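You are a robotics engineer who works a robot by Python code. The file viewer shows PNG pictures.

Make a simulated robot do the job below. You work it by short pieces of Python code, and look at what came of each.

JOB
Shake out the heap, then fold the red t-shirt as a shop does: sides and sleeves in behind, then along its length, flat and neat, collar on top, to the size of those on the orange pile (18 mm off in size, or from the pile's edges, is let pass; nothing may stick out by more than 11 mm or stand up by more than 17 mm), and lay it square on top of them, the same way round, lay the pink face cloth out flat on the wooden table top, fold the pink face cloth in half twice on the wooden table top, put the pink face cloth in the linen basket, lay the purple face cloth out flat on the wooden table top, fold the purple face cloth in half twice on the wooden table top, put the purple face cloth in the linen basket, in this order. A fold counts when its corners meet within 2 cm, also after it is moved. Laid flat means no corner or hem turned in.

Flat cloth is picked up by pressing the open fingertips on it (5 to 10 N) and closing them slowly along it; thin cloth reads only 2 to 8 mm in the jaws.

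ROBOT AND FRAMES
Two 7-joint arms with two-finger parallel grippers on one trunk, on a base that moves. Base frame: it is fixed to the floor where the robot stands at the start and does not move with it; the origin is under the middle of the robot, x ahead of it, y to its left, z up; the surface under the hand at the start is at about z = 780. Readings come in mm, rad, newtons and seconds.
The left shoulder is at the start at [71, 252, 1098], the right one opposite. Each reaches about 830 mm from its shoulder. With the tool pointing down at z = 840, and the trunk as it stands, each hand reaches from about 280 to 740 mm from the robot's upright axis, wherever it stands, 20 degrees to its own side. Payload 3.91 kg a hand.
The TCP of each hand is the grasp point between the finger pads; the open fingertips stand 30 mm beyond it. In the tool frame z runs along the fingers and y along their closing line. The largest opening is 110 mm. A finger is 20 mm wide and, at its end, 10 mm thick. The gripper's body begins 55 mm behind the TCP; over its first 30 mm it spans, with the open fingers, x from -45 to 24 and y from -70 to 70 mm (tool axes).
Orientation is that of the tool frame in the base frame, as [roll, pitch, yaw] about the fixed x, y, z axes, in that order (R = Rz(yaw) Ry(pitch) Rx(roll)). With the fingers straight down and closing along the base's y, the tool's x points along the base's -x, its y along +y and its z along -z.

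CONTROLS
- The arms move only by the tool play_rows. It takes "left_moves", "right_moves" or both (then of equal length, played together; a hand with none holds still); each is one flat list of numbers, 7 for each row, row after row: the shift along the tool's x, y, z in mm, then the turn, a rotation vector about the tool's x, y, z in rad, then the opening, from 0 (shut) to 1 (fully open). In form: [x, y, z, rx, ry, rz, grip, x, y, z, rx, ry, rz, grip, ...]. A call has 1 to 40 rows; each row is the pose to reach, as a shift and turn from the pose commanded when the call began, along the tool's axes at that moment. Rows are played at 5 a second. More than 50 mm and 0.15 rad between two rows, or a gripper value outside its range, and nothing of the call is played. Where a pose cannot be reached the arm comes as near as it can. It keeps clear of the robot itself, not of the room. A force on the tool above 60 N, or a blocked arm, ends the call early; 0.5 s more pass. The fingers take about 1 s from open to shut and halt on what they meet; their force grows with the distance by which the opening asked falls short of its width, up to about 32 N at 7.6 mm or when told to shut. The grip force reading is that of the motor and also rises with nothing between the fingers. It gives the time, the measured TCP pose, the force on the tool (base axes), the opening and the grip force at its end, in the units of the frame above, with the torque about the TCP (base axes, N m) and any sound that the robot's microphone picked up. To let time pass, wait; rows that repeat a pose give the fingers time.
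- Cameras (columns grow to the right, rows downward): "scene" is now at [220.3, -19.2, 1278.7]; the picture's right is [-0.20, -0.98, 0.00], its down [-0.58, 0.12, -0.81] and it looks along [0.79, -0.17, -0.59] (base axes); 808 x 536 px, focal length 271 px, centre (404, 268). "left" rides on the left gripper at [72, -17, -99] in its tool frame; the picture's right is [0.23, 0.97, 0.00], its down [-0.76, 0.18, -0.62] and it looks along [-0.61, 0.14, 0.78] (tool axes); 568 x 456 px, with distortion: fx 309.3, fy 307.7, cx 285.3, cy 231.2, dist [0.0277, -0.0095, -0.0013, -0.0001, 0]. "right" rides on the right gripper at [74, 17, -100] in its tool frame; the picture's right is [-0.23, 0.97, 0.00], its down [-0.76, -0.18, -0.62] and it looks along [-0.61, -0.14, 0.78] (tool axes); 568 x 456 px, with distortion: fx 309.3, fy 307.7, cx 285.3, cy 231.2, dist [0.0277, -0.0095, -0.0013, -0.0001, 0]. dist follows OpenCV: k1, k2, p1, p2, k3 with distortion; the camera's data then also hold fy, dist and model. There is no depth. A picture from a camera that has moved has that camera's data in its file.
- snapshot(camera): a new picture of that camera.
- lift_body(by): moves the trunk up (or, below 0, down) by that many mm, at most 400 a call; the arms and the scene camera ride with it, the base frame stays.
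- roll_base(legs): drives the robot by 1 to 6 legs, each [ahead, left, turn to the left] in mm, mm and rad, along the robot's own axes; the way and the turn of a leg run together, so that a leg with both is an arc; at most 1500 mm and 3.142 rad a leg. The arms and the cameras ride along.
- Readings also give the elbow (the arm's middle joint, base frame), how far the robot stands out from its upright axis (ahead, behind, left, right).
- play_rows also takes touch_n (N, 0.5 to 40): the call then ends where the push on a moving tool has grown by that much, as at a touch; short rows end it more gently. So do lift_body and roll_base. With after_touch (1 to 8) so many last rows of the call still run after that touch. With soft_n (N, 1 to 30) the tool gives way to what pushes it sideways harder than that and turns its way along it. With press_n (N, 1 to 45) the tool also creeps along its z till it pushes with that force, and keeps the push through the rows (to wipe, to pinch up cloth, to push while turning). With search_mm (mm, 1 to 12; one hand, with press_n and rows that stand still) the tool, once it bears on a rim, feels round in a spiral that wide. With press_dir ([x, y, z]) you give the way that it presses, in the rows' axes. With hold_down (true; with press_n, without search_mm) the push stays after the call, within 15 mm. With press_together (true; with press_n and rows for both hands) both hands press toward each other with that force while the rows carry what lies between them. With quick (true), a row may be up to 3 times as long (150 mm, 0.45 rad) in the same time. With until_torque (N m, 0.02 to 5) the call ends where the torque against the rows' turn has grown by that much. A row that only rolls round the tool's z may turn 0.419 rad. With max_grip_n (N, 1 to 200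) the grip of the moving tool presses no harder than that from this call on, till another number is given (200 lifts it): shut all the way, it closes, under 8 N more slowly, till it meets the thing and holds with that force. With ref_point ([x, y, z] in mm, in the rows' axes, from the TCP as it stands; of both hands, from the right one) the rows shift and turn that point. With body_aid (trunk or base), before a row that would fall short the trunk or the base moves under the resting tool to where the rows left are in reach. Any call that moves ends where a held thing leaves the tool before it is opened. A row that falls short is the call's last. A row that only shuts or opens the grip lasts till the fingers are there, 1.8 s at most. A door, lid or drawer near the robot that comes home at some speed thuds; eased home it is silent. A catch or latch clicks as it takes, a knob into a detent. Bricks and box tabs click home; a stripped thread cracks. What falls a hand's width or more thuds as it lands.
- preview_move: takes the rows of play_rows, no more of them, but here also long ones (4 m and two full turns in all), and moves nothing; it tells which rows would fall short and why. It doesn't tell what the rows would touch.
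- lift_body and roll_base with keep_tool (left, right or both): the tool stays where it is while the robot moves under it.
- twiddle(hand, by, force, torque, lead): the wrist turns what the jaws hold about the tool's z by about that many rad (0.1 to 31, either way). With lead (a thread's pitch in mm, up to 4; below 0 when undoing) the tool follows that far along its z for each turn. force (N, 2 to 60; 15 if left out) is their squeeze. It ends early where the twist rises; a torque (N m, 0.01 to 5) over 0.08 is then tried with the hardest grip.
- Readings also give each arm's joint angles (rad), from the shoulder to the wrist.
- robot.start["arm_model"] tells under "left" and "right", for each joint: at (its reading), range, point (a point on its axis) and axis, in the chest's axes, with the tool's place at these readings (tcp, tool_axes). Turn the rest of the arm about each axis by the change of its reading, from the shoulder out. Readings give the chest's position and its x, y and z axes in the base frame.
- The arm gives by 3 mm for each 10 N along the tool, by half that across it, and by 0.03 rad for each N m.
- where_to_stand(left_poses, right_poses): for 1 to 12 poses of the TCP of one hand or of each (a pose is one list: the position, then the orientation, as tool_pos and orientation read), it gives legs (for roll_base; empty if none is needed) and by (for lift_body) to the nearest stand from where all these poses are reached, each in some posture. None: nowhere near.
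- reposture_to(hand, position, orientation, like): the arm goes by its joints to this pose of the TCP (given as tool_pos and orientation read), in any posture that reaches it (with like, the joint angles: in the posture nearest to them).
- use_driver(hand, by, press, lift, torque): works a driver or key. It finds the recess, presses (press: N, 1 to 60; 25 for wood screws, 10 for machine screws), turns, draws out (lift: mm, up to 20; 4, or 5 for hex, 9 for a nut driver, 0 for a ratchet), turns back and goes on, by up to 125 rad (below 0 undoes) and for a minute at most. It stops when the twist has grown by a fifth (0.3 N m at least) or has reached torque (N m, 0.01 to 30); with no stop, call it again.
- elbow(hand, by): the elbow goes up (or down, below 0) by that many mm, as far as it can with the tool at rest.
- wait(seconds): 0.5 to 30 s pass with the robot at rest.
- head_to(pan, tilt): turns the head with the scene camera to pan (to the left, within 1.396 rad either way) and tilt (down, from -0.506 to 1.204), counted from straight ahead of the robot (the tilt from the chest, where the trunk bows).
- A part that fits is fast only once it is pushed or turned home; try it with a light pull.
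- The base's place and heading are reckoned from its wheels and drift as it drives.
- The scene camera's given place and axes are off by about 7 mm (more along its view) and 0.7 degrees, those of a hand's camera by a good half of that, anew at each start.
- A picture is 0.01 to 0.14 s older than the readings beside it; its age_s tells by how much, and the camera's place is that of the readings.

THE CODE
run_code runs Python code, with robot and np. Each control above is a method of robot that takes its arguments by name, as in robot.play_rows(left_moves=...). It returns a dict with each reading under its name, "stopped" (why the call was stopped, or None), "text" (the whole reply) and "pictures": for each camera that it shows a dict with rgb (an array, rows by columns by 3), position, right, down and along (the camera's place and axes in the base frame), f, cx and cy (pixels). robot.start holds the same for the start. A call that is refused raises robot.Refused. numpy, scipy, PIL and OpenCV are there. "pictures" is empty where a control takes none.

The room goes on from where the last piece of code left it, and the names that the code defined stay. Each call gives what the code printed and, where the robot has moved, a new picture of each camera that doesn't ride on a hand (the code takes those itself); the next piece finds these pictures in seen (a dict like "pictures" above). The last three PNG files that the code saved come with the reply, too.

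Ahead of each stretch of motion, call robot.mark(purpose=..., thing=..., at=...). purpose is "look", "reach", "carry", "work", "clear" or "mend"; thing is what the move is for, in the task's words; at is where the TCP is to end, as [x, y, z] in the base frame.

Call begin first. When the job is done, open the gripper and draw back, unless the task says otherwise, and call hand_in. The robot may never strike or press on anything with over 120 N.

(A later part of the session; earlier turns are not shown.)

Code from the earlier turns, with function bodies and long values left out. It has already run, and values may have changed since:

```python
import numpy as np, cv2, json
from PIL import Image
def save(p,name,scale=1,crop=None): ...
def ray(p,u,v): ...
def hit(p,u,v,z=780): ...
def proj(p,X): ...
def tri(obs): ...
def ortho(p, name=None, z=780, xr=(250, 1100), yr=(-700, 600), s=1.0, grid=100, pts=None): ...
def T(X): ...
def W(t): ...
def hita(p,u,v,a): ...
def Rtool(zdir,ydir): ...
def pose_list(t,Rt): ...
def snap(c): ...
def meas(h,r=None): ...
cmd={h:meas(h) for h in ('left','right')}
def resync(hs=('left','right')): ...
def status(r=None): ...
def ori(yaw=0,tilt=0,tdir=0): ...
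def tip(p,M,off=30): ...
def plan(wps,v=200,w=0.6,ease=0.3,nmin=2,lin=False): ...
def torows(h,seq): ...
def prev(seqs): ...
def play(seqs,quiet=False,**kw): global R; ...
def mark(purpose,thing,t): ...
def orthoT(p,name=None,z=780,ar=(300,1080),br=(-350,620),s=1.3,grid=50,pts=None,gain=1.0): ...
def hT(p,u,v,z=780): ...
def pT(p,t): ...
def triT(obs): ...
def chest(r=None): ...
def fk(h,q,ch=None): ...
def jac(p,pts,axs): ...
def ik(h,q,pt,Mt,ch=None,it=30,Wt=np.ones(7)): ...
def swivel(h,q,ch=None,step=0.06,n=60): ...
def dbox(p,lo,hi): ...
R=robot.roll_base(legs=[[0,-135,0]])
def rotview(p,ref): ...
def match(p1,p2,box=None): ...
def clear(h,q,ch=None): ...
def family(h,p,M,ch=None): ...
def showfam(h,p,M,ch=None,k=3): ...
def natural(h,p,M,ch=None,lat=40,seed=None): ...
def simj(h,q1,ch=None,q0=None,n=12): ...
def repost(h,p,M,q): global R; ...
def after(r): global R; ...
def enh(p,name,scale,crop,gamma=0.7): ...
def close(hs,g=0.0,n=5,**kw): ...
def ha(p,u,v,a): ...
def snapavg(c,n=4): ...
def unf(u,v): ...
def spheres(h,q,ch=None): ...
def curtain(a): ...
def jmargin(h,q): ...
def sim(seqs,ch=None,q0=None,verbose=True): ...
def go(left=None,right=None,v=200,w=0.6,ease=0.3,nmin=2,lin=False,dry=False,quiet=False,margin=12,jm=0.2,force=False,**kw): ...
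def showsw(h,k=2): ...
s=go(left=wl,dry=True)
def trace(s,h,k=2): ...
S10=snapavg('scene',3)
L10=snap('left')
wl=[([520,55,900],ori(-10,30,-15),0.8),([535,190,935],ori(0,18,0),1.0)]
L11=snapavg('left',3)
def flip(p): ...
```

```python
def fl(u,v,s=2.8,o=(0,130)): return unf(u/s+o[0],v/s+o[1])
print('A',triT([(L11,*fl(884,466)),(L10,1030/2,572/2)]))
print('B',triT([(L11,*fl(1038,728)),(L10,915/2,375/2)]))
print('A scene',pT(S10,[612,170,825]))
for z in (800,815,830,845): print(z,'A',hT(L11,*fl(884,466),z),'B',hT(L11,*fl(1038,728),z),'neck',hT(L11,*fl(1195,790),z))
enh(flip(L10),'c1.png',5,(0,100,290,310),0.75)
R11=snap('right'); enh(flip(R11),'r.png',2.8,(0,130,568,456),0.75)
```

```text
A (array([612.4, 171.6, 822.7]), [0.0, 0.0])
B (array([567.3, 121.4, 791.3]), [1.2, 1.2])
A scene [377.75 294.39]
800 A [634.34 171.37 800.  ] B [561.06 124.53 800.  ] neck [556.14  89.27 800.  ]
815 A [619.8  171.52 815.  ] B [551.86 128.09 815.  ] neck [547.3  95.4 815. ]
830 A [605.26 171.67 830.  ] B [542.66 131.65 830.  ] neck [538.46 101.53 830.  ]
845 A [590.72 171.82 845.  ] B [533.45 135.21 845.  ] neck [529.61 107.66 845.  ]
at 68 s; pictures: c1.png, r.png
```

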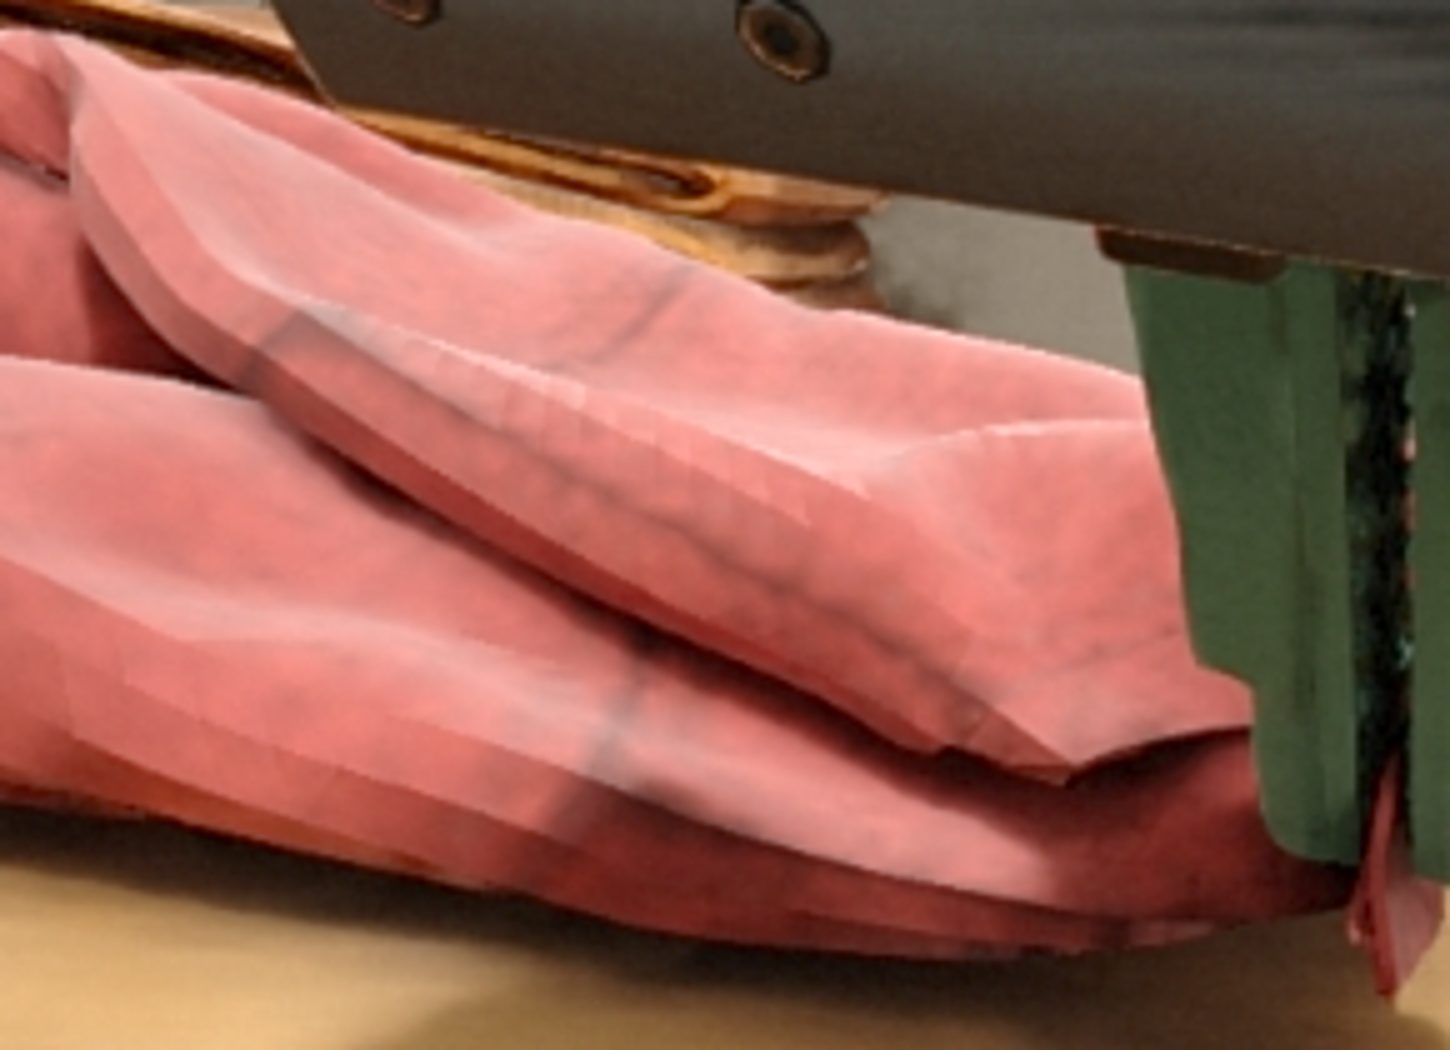

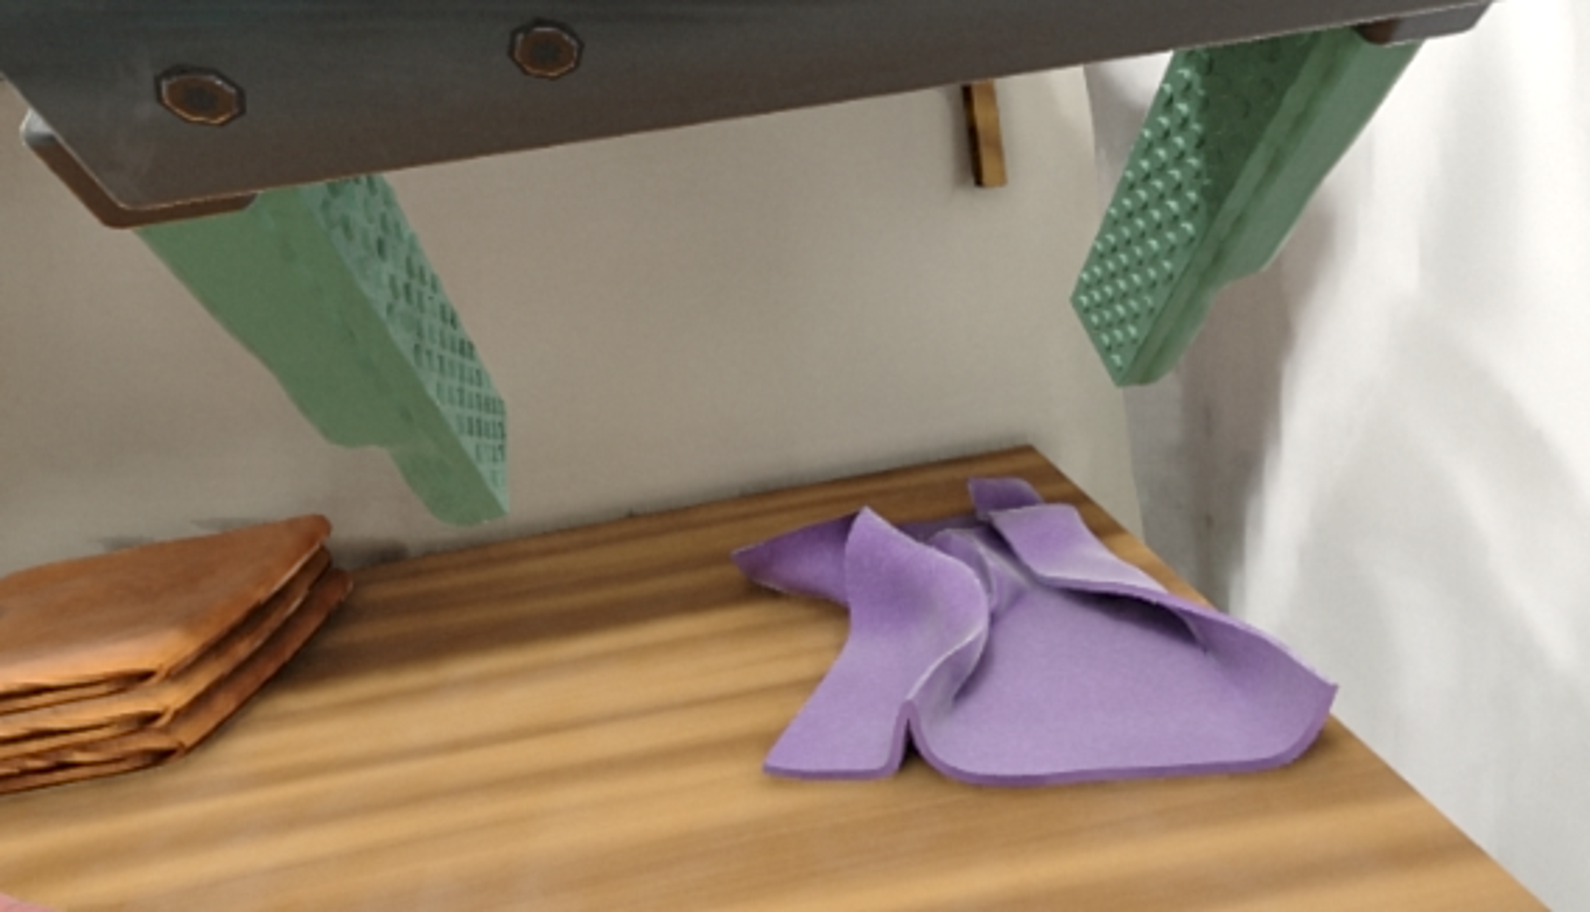

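```python
MA=ori(48,20,40)
tA=np.array([611,163,812.])
wl=[([470,330,930],ori(-45,20,-10),0.5)]
wr=[([540,20,940],ori(30,30,25),0.6),(tip(tA+[0,0,45],MA),MA,0.38)]
s=go(left=wl,right=wr,dry=True)
_,qs,_=sim(s,verbose=False)
def dryfrom(start,q0,ch=None,**wps):
    global cmd
    old=dict(cmd); cmd.update(start)
    try: s=plan(wps)
    finally: cmd.update(old)
    w_,q_,j_=sim(s,ch,q0); return {h:(x[-1][0],x[-1][1]) for h,x in s.items()},q_
st={h:(x[-1][0],x[-1][1]) for h,x in s.items()}
st,qs=dryfrom(st,qs,left=[([470,330,930],ori(-45,20,-10)),([470,330,930],ori(-45,20,-10))],right=[([640,130,900],ori(20,25,30)),([630,0,880],ori(-30,25,15))])
st,qs=dryfrom(st,qs,left=[(tip([560,130,790],ori(-90,20,-30)),ori(-90,20,-30))],right=[([630,0,880],ori(-30,25,15))])
st,qs=dryfrom(st,qs,left=[([540,230,980],ori(-90,35,-10)),([540,300,1280],ori(-90,70,0))],right=[([580,0,980],ori(-70,35,10)),([540,0,1280],ori(-90,70,0))])
```

```text
Traceback (most recent call last):
  File "code37", line 6, in <module>
    s=go(left=wl,right=wr,dry=True)
  File "code30", line 30, in go
    s=plan(wps,v,w,ease,nmin,lin)
  File "code8", line 43, in plan
    if lin or n==1: pp=np.stack([np.interp(tt,ts,Pp[h][:,i]) for i in range(3)],1)
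                                 ~~~~~~~~~^^^^^^^^^^^^^^^^^^
ValueError: fp and xp are not of the same length.
at 68 s; pictures: none, as the robot has not moved
```

```python
wl=[([500,270,935],ori(-20,20,-5),0.8),([470,330,930],ori(-45,20,-10),0.5)]
s=go(left=wl,right=wr,dry=True)
_,qs,_=sim(s,verbose=False)
def dryfrom(start,q0,ch=None,**wps):
    old=dict(cmd); cmd.update(start)
    try: s=plan(wps)
    finally: cmd.update(old)
    w_,q_,j_=sim(s,ch,q0); st=dict(start); st.update({h:(x[-1][0],x[-1][1]) for h,x in s.items()}); q1=dict(q0); q1.update(q_); print('--'); return st,q1
st={h:(x[-1][0],x[-1][1]) for h,x in s.items()}
st,qs=dryfrom(st,qs,left=[([470,330,930],ori(-45,20,-10)),([470,330,930],ori(-45,20,-10))],right=[([640,130,900],ori(20,25,30)),([630,0,880],ori(-30,25,15))])
st,qs=dryfrom(st,qs,left=[(tip([560,130,790],ori(-90,20,-30)),ori(-90,20,-30))],right=[([630,0,880],ori(-30,25,15))])
st,qs=dryfrom(st,qs,left=[([540,230,980],ori(-90,35,-10)),([540,300,1280],ori(-90,70,0))],right=[([580,0,980],ori(-70,35,10)),([540,0,1280],ori(-90,70,0))])
```

```text
sim left ikerr 0.1 jm 0.2 j6 {'wall': (0, 'elbow')} q [ 0.62  0.6  -0.55  1.99  0.62 -1.68 -0.09] elb [ 177.  521. 1007.]
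  sim right ikerr 0.1 jm 0.25 j2 {'curtain': (55, 'elbow')} q [ 1.18 -0.15 -0.99  0.77  0.7  -1.21 -0.08] elb [ 317.  -82. 1090.]
  arm-arm 115
10 rows: every row is in reach
  sim left ikerr 0.1 jm 0.33 j6 {'wall': (0, 'elbow')} q [ 0.62  0.6  -0.55  1.99  0.62 -1.68 -0.09] elb [ 177.  521. 1007.]
  sim right ikerr 0.1 jm 0.23 j2 {} q [ 0.97  0.12 -0.72  1.14  0.43 -1.3   1.12] elb [ 287. -178. 1033.]
  arm-arm 133
--
  sim left ikerr 0.2 jm 0.35 j6 {'wall': (5, 'elbow'), 'table': (73, 'body')} q [ 0.9   0.16 -0.97  1.23  0.57 -1.26 -0.76] elb [ 266.  374. 1014.]
  sim right ikerr 0.1 jm 0.52 j2 {} q [ 0.97  0.12 -0.72  1.14  0.43 -1.3   1.12] elb [ 287. -178. 1033.]
  arm-arm 48
--
  sim left ikerr 0.2 jm 0.34 j6 {'wall': (-6, 'elbow'), 'table': (79, 'body')} q [ 1.29  0.63 -0.69  2.19  0.4  -1.67 -0.7 ] elb [ 292.  528. 1148.]
  sim right ikerr 0.2 jm 0.17 j6 {} q [ 1.11 -0.01 -0.52  2.08 -0.16 -1.83  2.03] elb [ 317. -139. 1073.]
  arm-arm 52
--
at 68 s; pictures: scene
```

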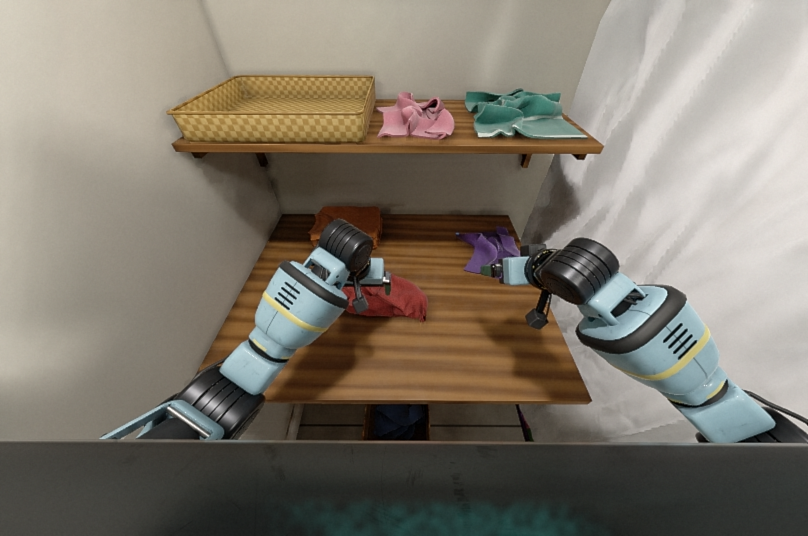

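```python
MA=ori(48,25,35)
tA=np.array([611,163,812.])
wl=[([525,250,925],ori(-10,20,0),0.8),([515,310,900],ori(-20,20,5),0.5)]
wr=[([540,20,940],ori(30,32,25),0.6),(tip(tA+[-10,-8,40],MA),MA,0.38)]
mark('reach','red t-shirt',wr[-1][0])
go(left=wl,right=wr)
R12=snapavg('right',2); L12=snapavg('left',2)
def fingers(h):
    p,M=meas(h); w=R[h+'_grip_width']/2
    return [p+M@np.array([x,y,30]) for y in (-w,w) for x in (-10,10)]
def showcam(p,name,pts=(),scale=2.8,gamma=0.75,crop=(0,130,568,456)):
    q=flip(p); enh(q,name,scale,crop,gamma); im=np.array(Image.open(name))
    for t in pts:
        u,v=pT(p,t); u,v=unf(u,v); cv2.circle(im,(int((u+0.5-crop[0])*scale),int((v+0.5-crop[1])*scale)),5,(0,0,255),2)
    Image.fromarray(im).save(name)
sh=np.array([10,8,-40])
showcam(R12,'r.png',[f+sh for f in fingers('right')]+[[612.4,171.6,822.7]])
showcam(L12,'l.png',[[612.4,171.6,822.7]])
```

```text
sim left ikerr 0.0 jm 0.2 j6 {'wall': (54, 'elbow')} q [ 0.68  0.42 -0.57  1.76  0.41 -1.67  0.24] elb [203. 466. 990.]
  sim right ikerr 0.0 jm 0.35 j2 {'curtain': (55, 'elbow')} q [ 1.09 -0.05 -1.02  1.    0.62 -1.19  0.03] elb [ 306. -115. 1061.]
  arm-arm 60
left joints allow a turn about the tool's z of: [3.84, -2.443]|right joints allow a turn about the tool's z of: [2.094, -3.316]|stops so far: 4
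t 70.9 stopped None
  left [514.5 309.8 900.2] z [ 0.34  0.03 -0.94] y [0.32 0.94 0.15] w 54.8 gf 0.2 F [ 0.1 -0.6  0. ] elb [202. 466. 989.] q [ 0.67  0.42 -0.56  1.76  0.41 -1.67  0.23]
  right [590.4 147.5 879.6] z [ 0.35  0.24 -0.91] y [-0.73  0.68 -0.1 ] w 41.2 gf 0.1 F [ 0.1 -0.5  0. ] elb [ 303. -114. 1058.] q [ 1.08 -0.05 -1.    1.01  0.6  -1.2   0.01]
at 71 s; pictures: scene, r.png, l.png
```

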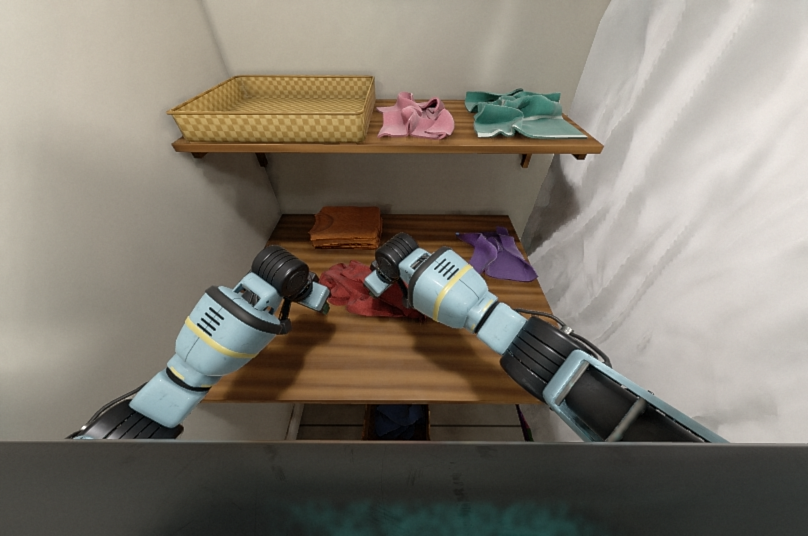

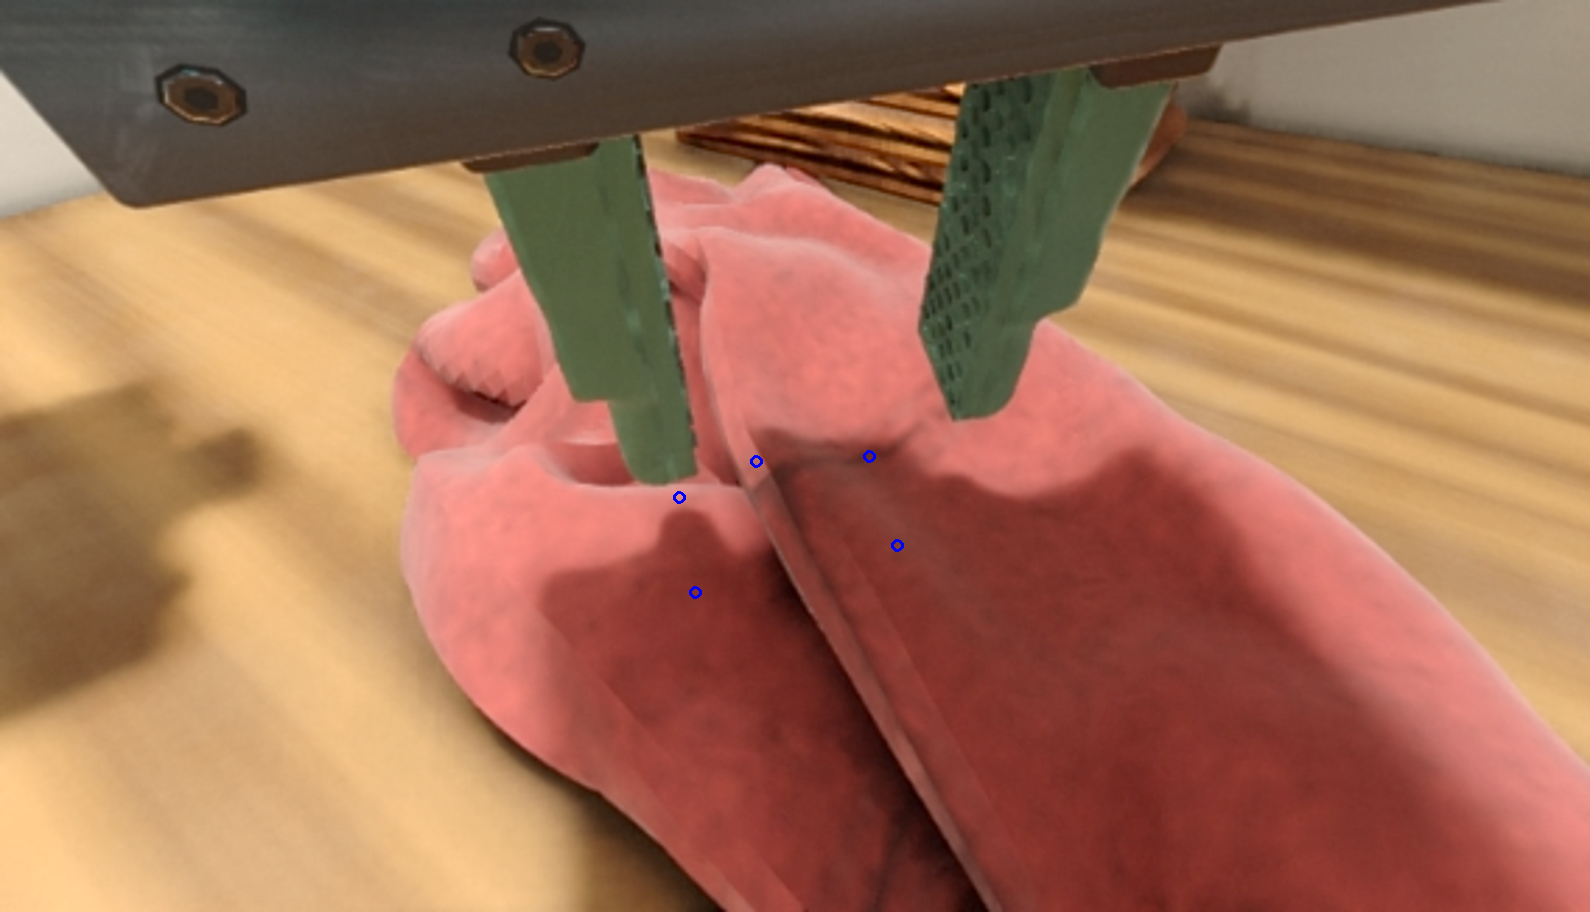

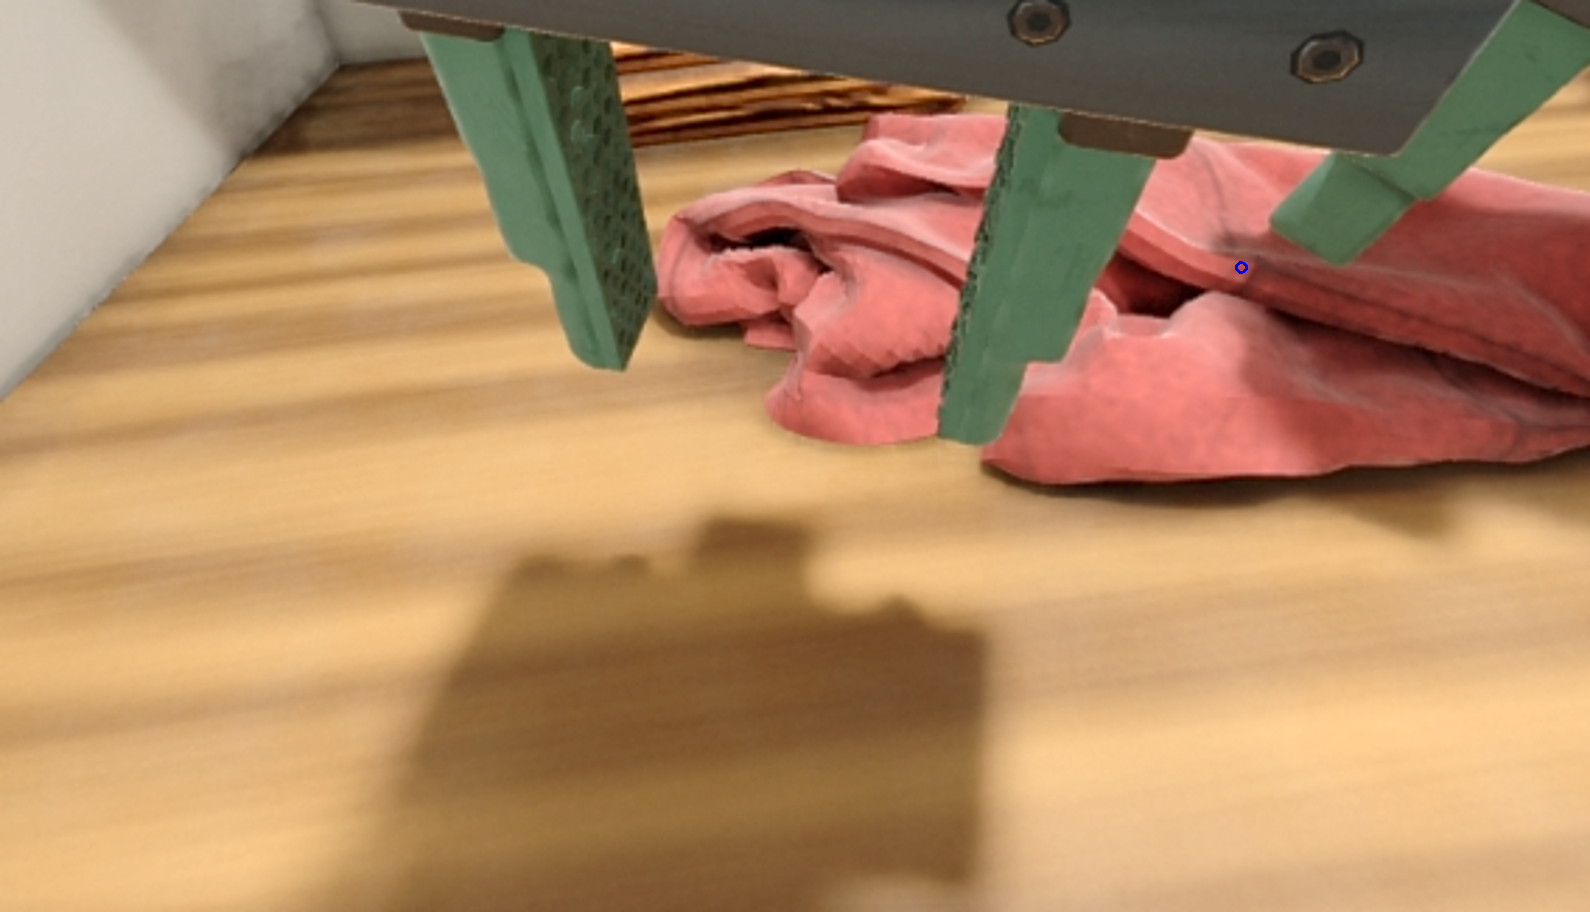

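```python
tA=np.array([614,167,811.])
mark('reach','red t-shirt',tip(tA,MA))
go(right=[(tip(tA,MA),MA,0.38)],v=80,quiet=True)
R13=snap('right'); showcam(R13,'c1.png')
mark('work','red t-shirt',tip(tA,MA))
close(['right'],n=4,quiet=True)
wr=[([610,140,885],ori(35,25,35)),([625,60,890],ori(0,27,25))]
mark('work','red t-shirt',wr[-1][0])
go(right=wr,v=150)
R14=snap('right'); showcam(R14,'r.png'); L14=snapavg('left',2); showcam(L14,'l.png')
```

```text
right joints allow a turn about the tool's z of: [1.92, -3.142]|stops so far: 4
right joints allow a turn about the tool's z of: [1.92, -3.142]|stops so far: 4
  sim right ikerr 0.1 jm 0.25 j2 {} q [ 1.    0.05 -0.77  1.1   0.47 -1.26  0.67] elb [ 293. -152. 1040.]
right joints allow a turn about the tool's z of: [2.269, -4.014]|stops so far: 4
t 86.3 stopped None
  left [514.5 309.7 900.2] z [ 0.34  0.03 -0.94] y [0.32 0.94 0.15] w 54.8 gf 0.2 F [ 0.5 -0.5 -0.2] elb [202. 466. 989.] q [ 0.67  0.41 -0.56  1.76  0.41 -1.67  0.23]
  right [625.   59.9 889.8] z [ 0.41  0.19 -0.89] y [-0.04  0.98  0.19] w 2.8 gf 4.9 F [-0.3 -0.1 -0.2] elb [ 295. -154. 1041.] q [ 1.    0.05 -0.79  1.1   0.48 -1.25  0.68]
at 86 s; pictures: scene, c1.png, r.png, l.png
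```

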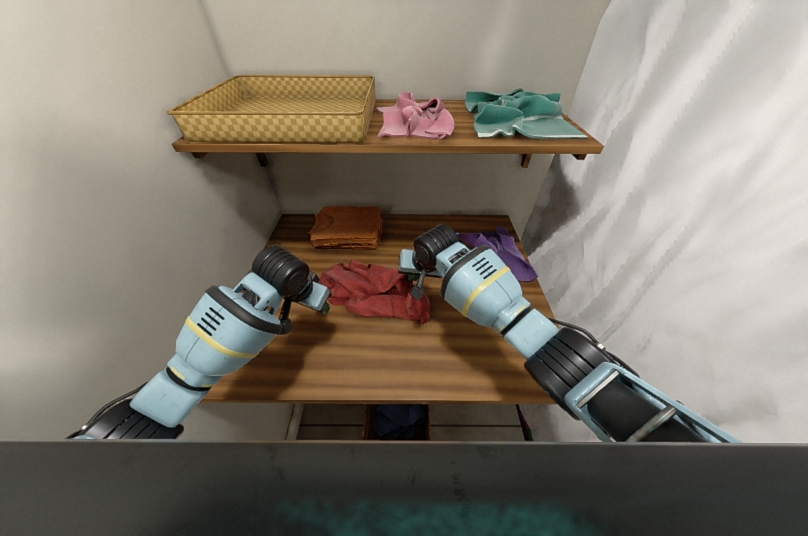

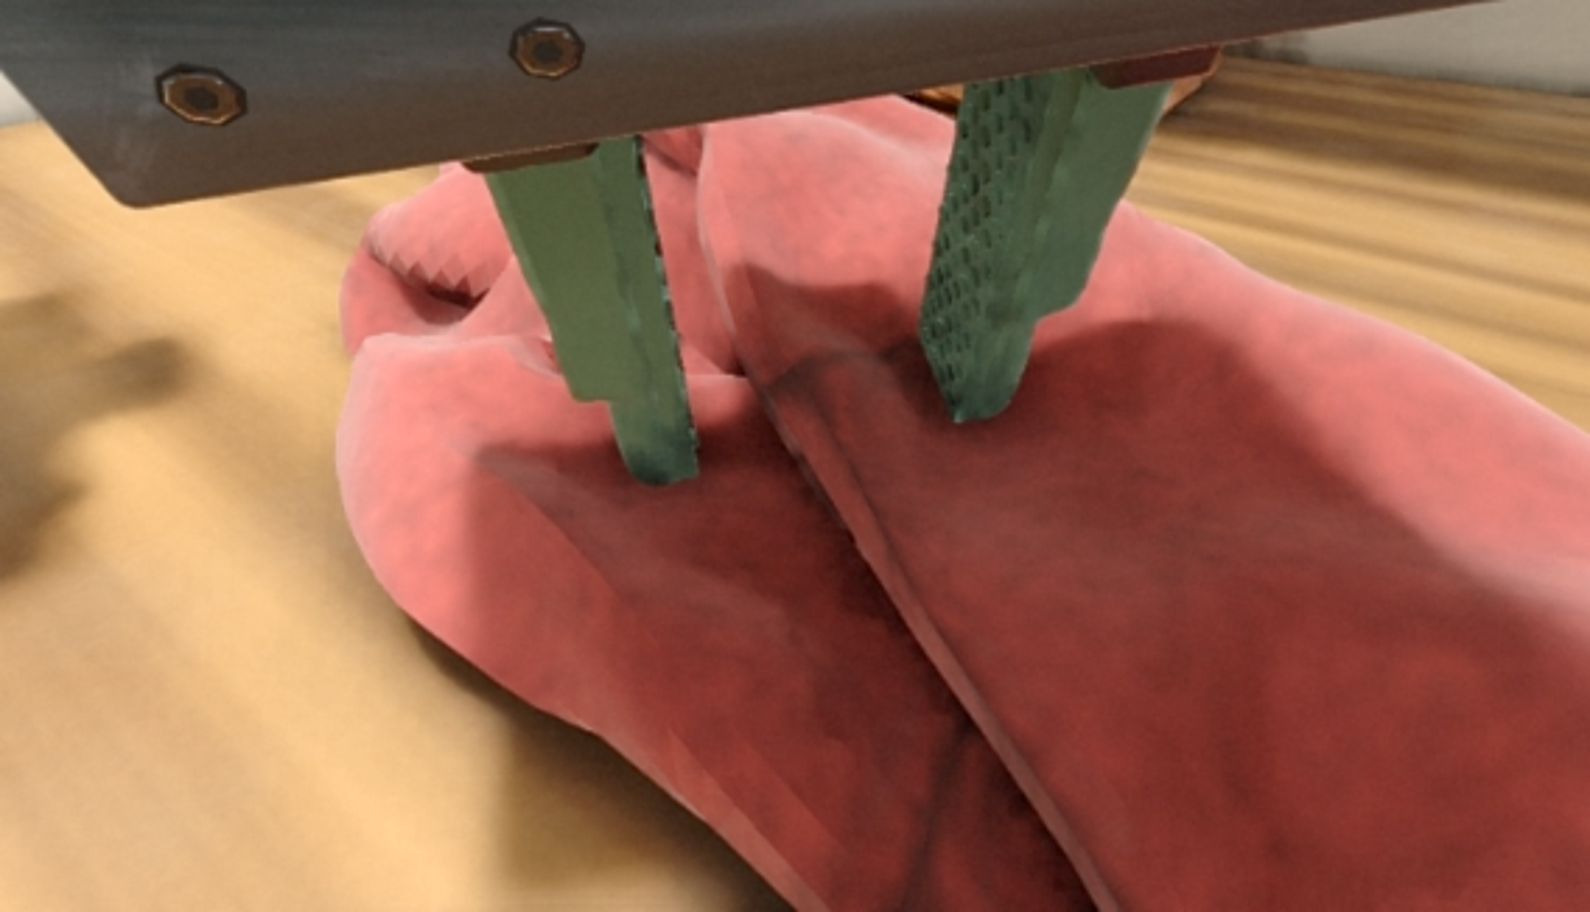

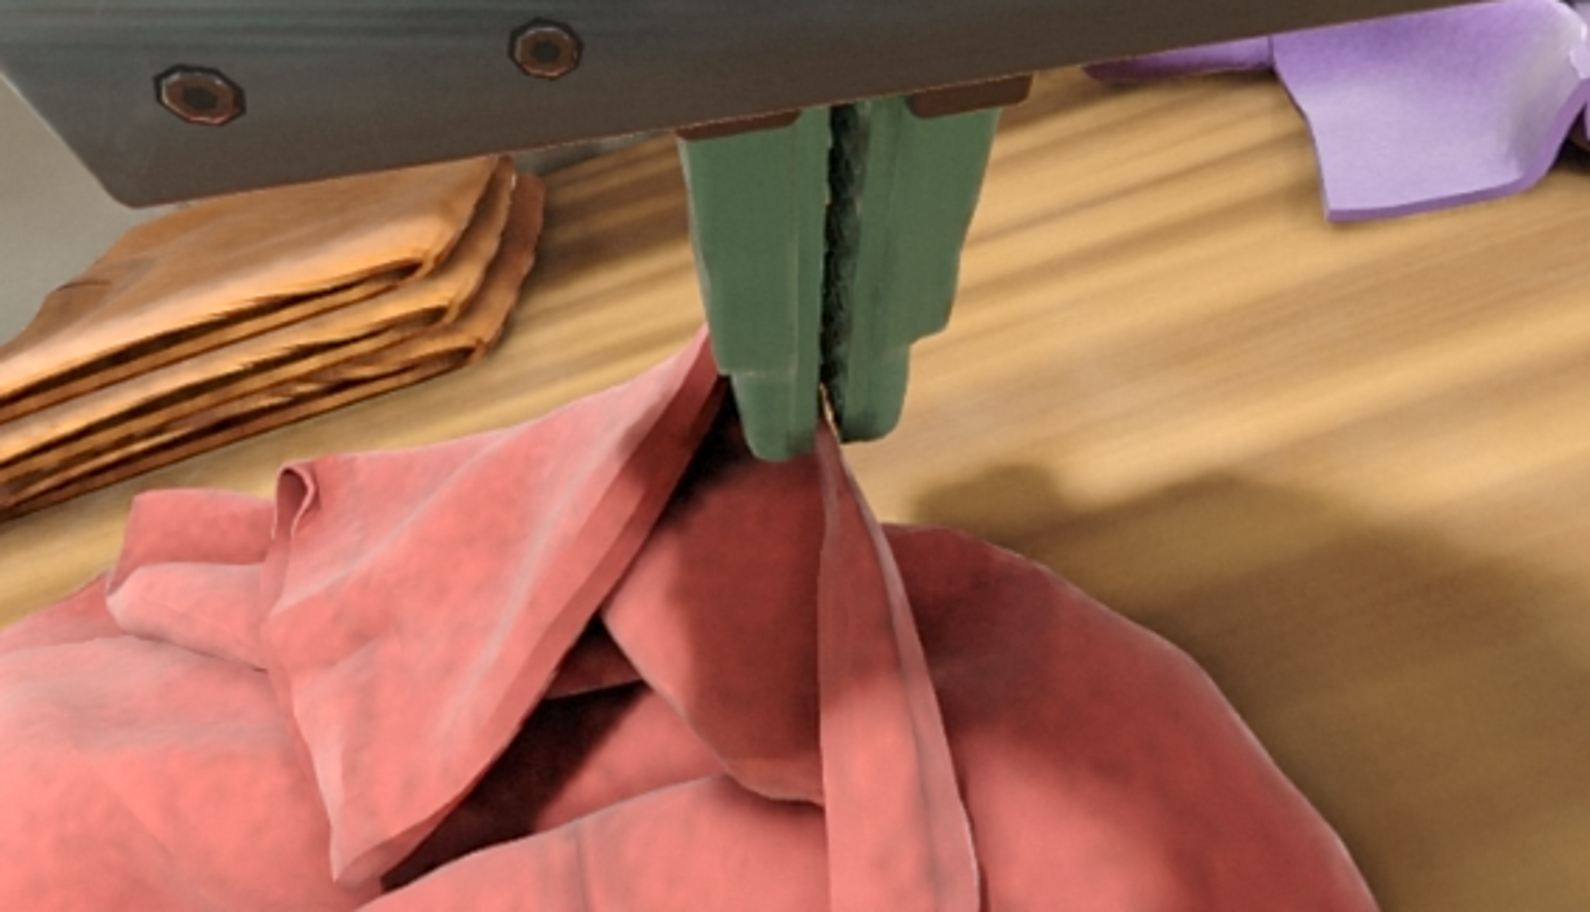

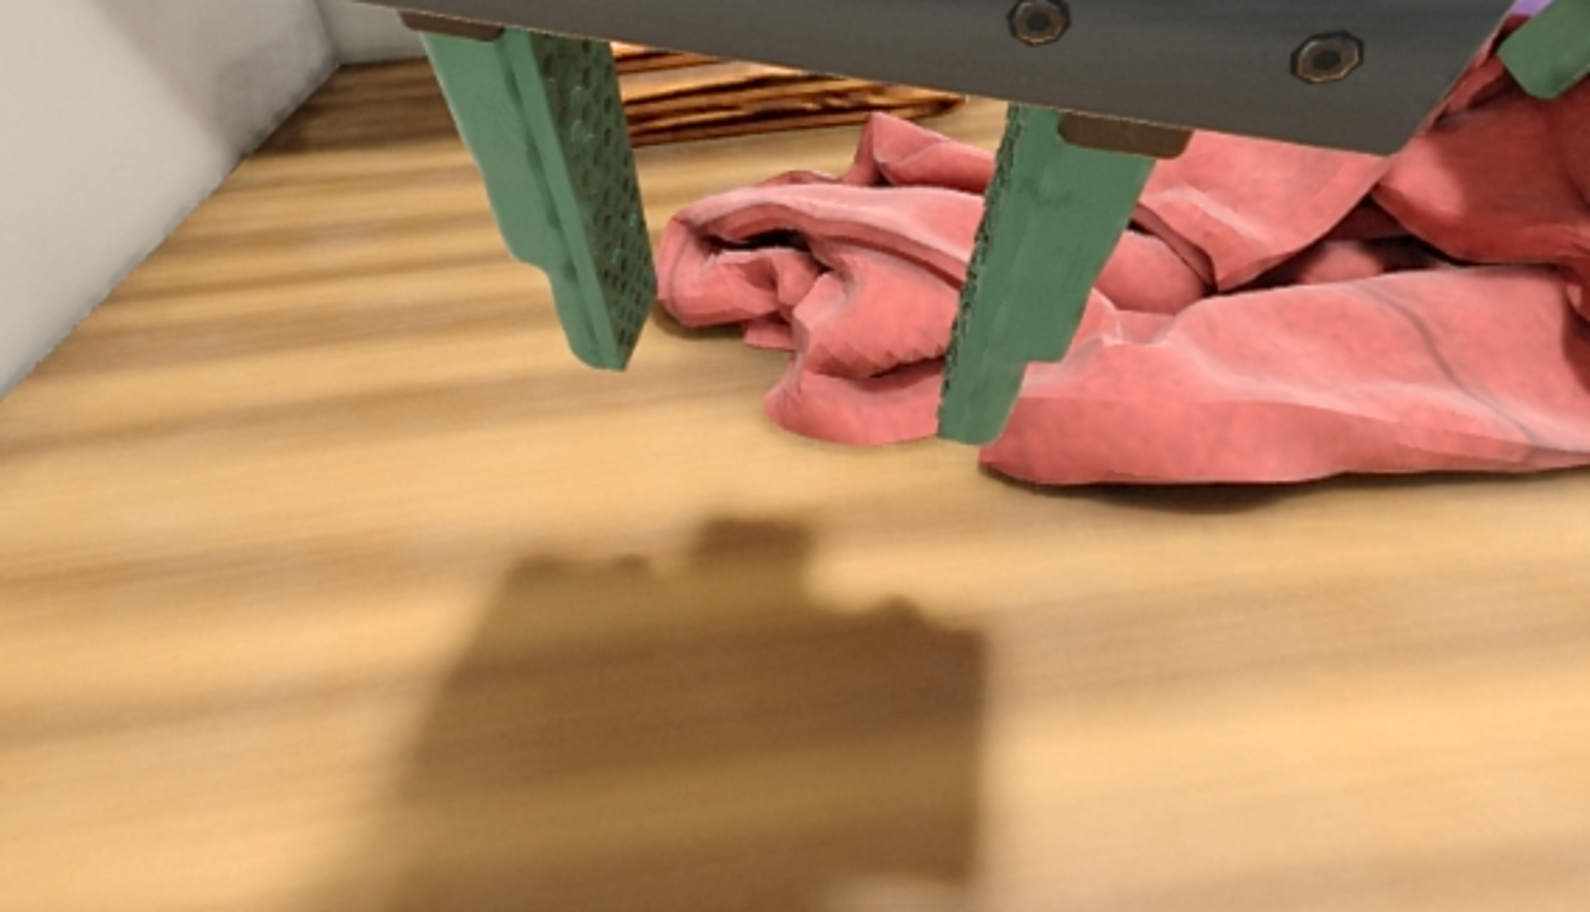

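```python
r=robot.snapshot(camera='right'); print({k:v for k,v in r.items() if k not in('pictures','text')})
MB=ori(-90,25,-70)
tB=np.array([566,118,786.])
wl=[([535,230,890],ori(-55,22,-30),0.45),(tip(tB+[-5,20,50],MB),MB,0.4)]
wr=[([628,30,875],ori(-15,28,35)),([628,-5,860],ori(-30,30,45))]
go(left=wl,right=wr,dry=True)
```

```text
{'stopped': None, 'taken': ''}
  sim left ikerr 0.1 jm 0.35 j6 {'wall': (56, 'elbow')} q [ 0.93  0.22 -0.82  1.24  0.9  -1.32 -0.94] elb [ 273.  397. 1025.]
  sim right ikerr 0.1 jm 0.46 j2 {} q [ 0.9   0.12 -0.54  1.08  0.63 -1.19  0.91] elb [ 273. -183. 1018.]
  arm-arm 108
12 rows: every row is in reach
at 86 s; pictures: scene
```

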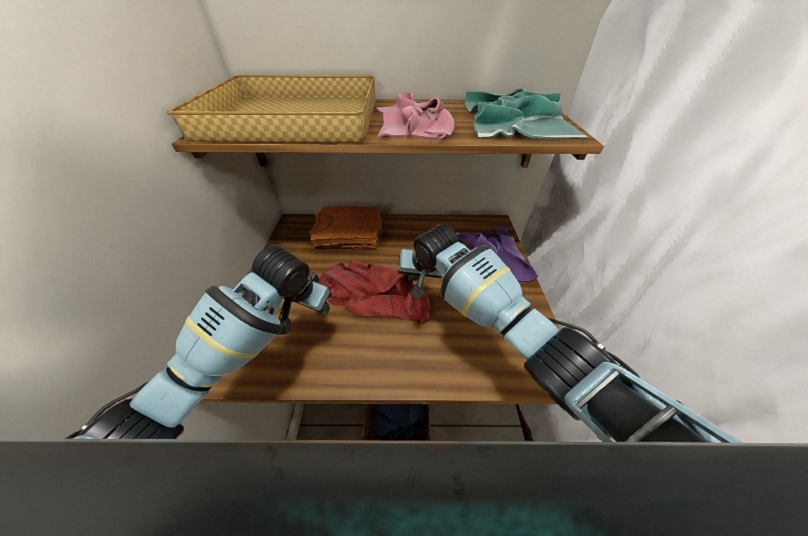

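```python
mark('reach','red t-shirt',wl[-1][0])
go(left=wl,right=wr,quiet=True); status()
L15=snapavg('left',2); R15=snap('right')
showcam(L15,'l.png',[f+np.array([5,-20,-50]) for f in fingers('left')]); showcam(R15,'r.png')
```

```text
left joints allow a turn about the tool's z of: [2.094, -3.491]|right joints allow a turn about the tool's z of: [2.443, -4.189]|stops so far: 4
t 89.2 stopped None
  left [556.3 148.9 863.4] z [ 0.14 -0.4  -0.91] y [0.99 0.03 0.14] w 45.8 gf 0.0 F [ 0.5 -0.2  0. ] elb [ 272.  395. 1024.] q [ 0.93  0.21 -0.81  1.24  0.89 -1.32 -0.94]
  right [628.   -5.3 860.4] z [ 0.35  0.35 -0.87] y [0.41 0.77 0.48] w 2.8 gf 4.5 F [ 0.  -0.1 -0.2] elb [ 273. -182. 1018.] q [ 0.89  0.12 -0.53  1.08  0.63 -1.2   0.9 ]
at 89 s; pictures: scene, l.png, r.png
```

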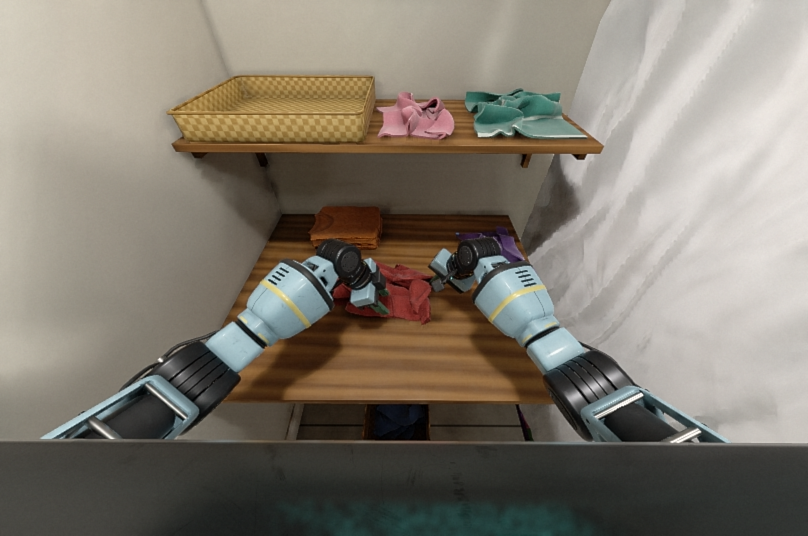

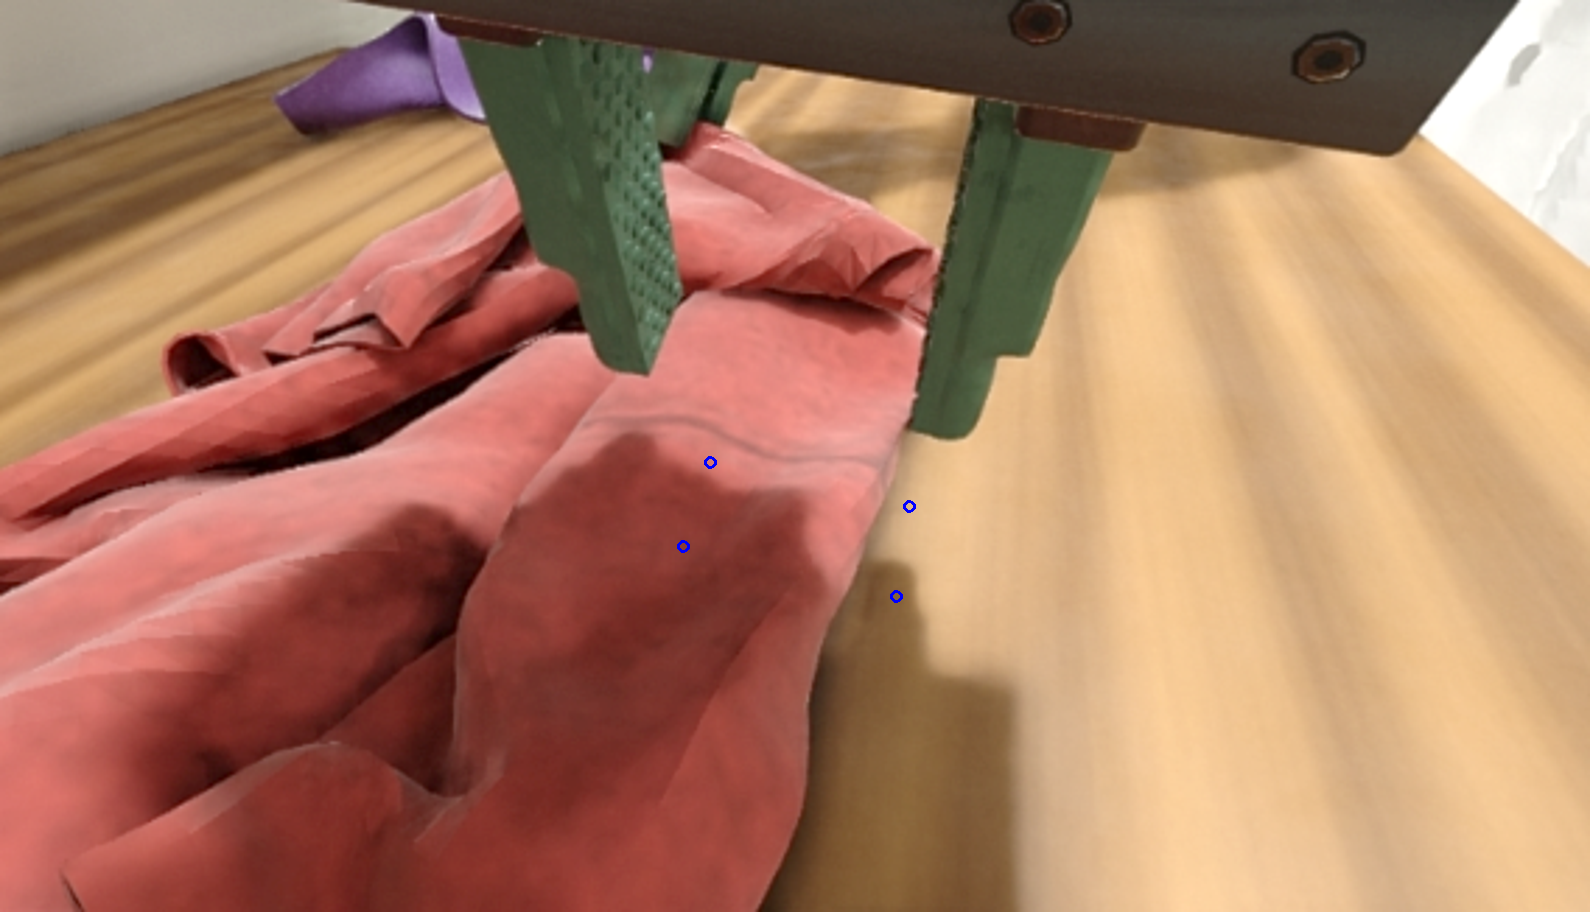

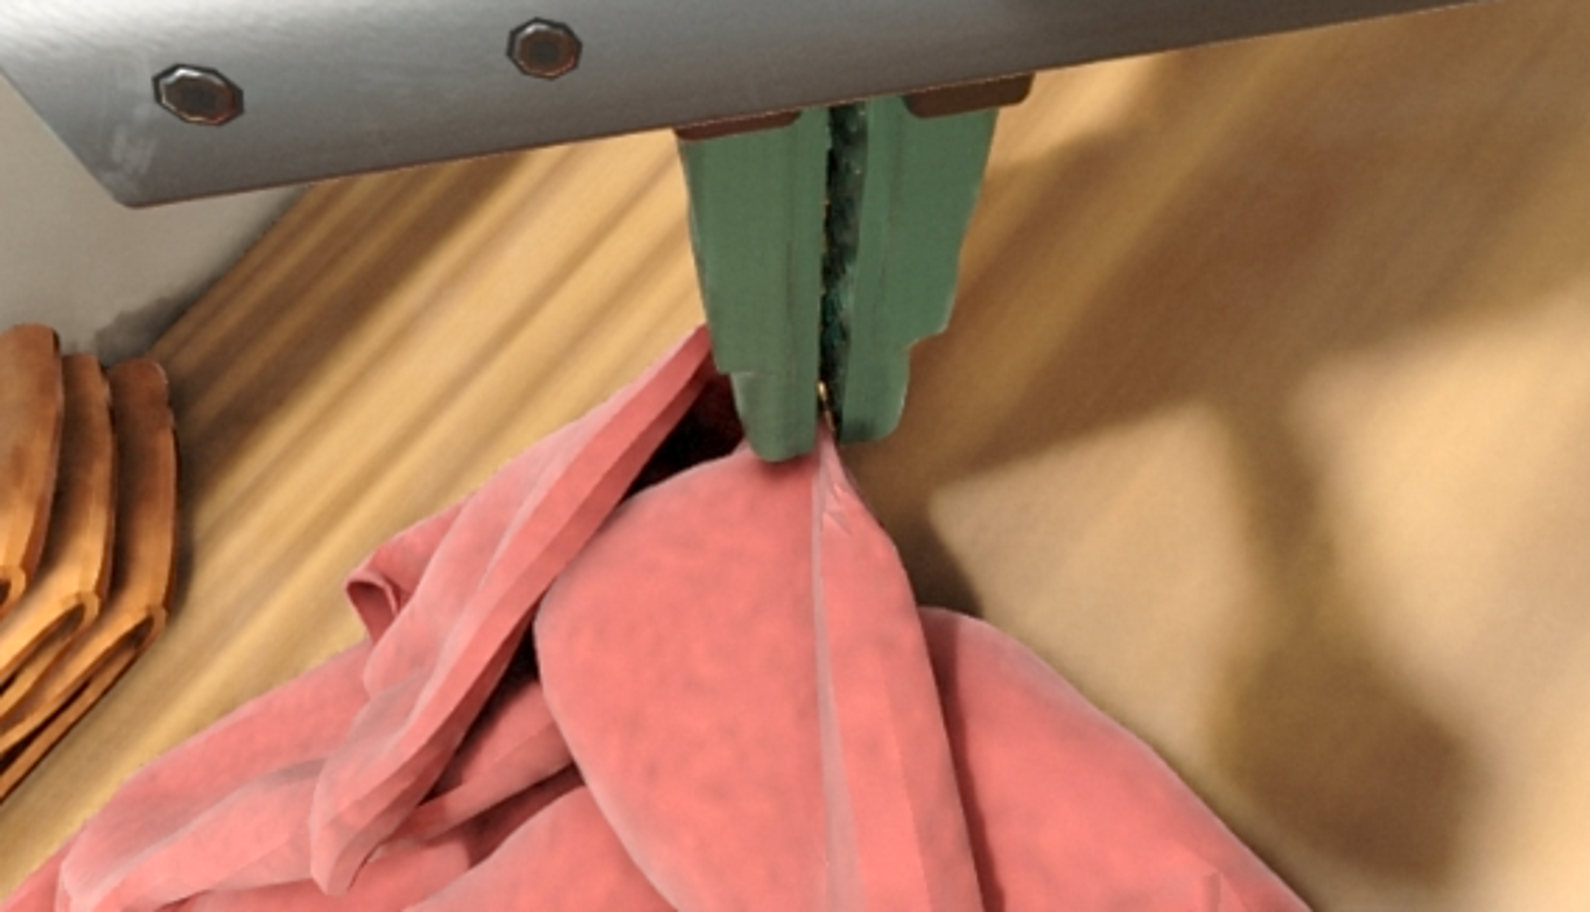

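```python
print(triT([(L15,*fl(878,464)),(L14,*fl(1540,450))]))
for z in (785,790,795): print(hT(L15,*fl(878,464),z),hT(L15,*fl(905,420),z),hT(L15,*fl(850,570),z))
```

```text
(array([546.1, 130. , 810.2]), [4.8, 4.8])
[551.43  92.6  785.  ] [547.15  74.4  785.  ] [552.28 126.31 785.  ]
[550.54  98.55 790.  ] [546.43  81.01 790.  ] [551.36 131.02 790.  ]
[549.66 104.5  795.  ] [545.7   87.63 795.  ] [550.45 135.74 795.  ]
at 89 s; pictures: none, as the robot has not moved
```

```python
MB=ori(-90,20,-70)
mark('reach','red t-shirt',tip([555,120,815],MB))
go(left=[(tip([553,120,818],MB),MB,0.38)],v=80,quiet=True)
L16=snapavg('left',2); showcam(L16,'l.png',[[550,124,808]])
print(triT([(L15,*fl(780,460)),(L14,*fl(1465,380))]),triT([(L15,*fl(690,420)),(L14,*fl(1410,315))]))
```

```text
left joints allow a turn about the tool's z of: [2.269, -3.316]|stops so far: 4
(array([562.2, 139.6, 818.6]), [3.2, 3.2]) (array([574.6, 148.4, 831.7]), [3.7, 3.7])
at 90 s; pictures: scene, l.png
```

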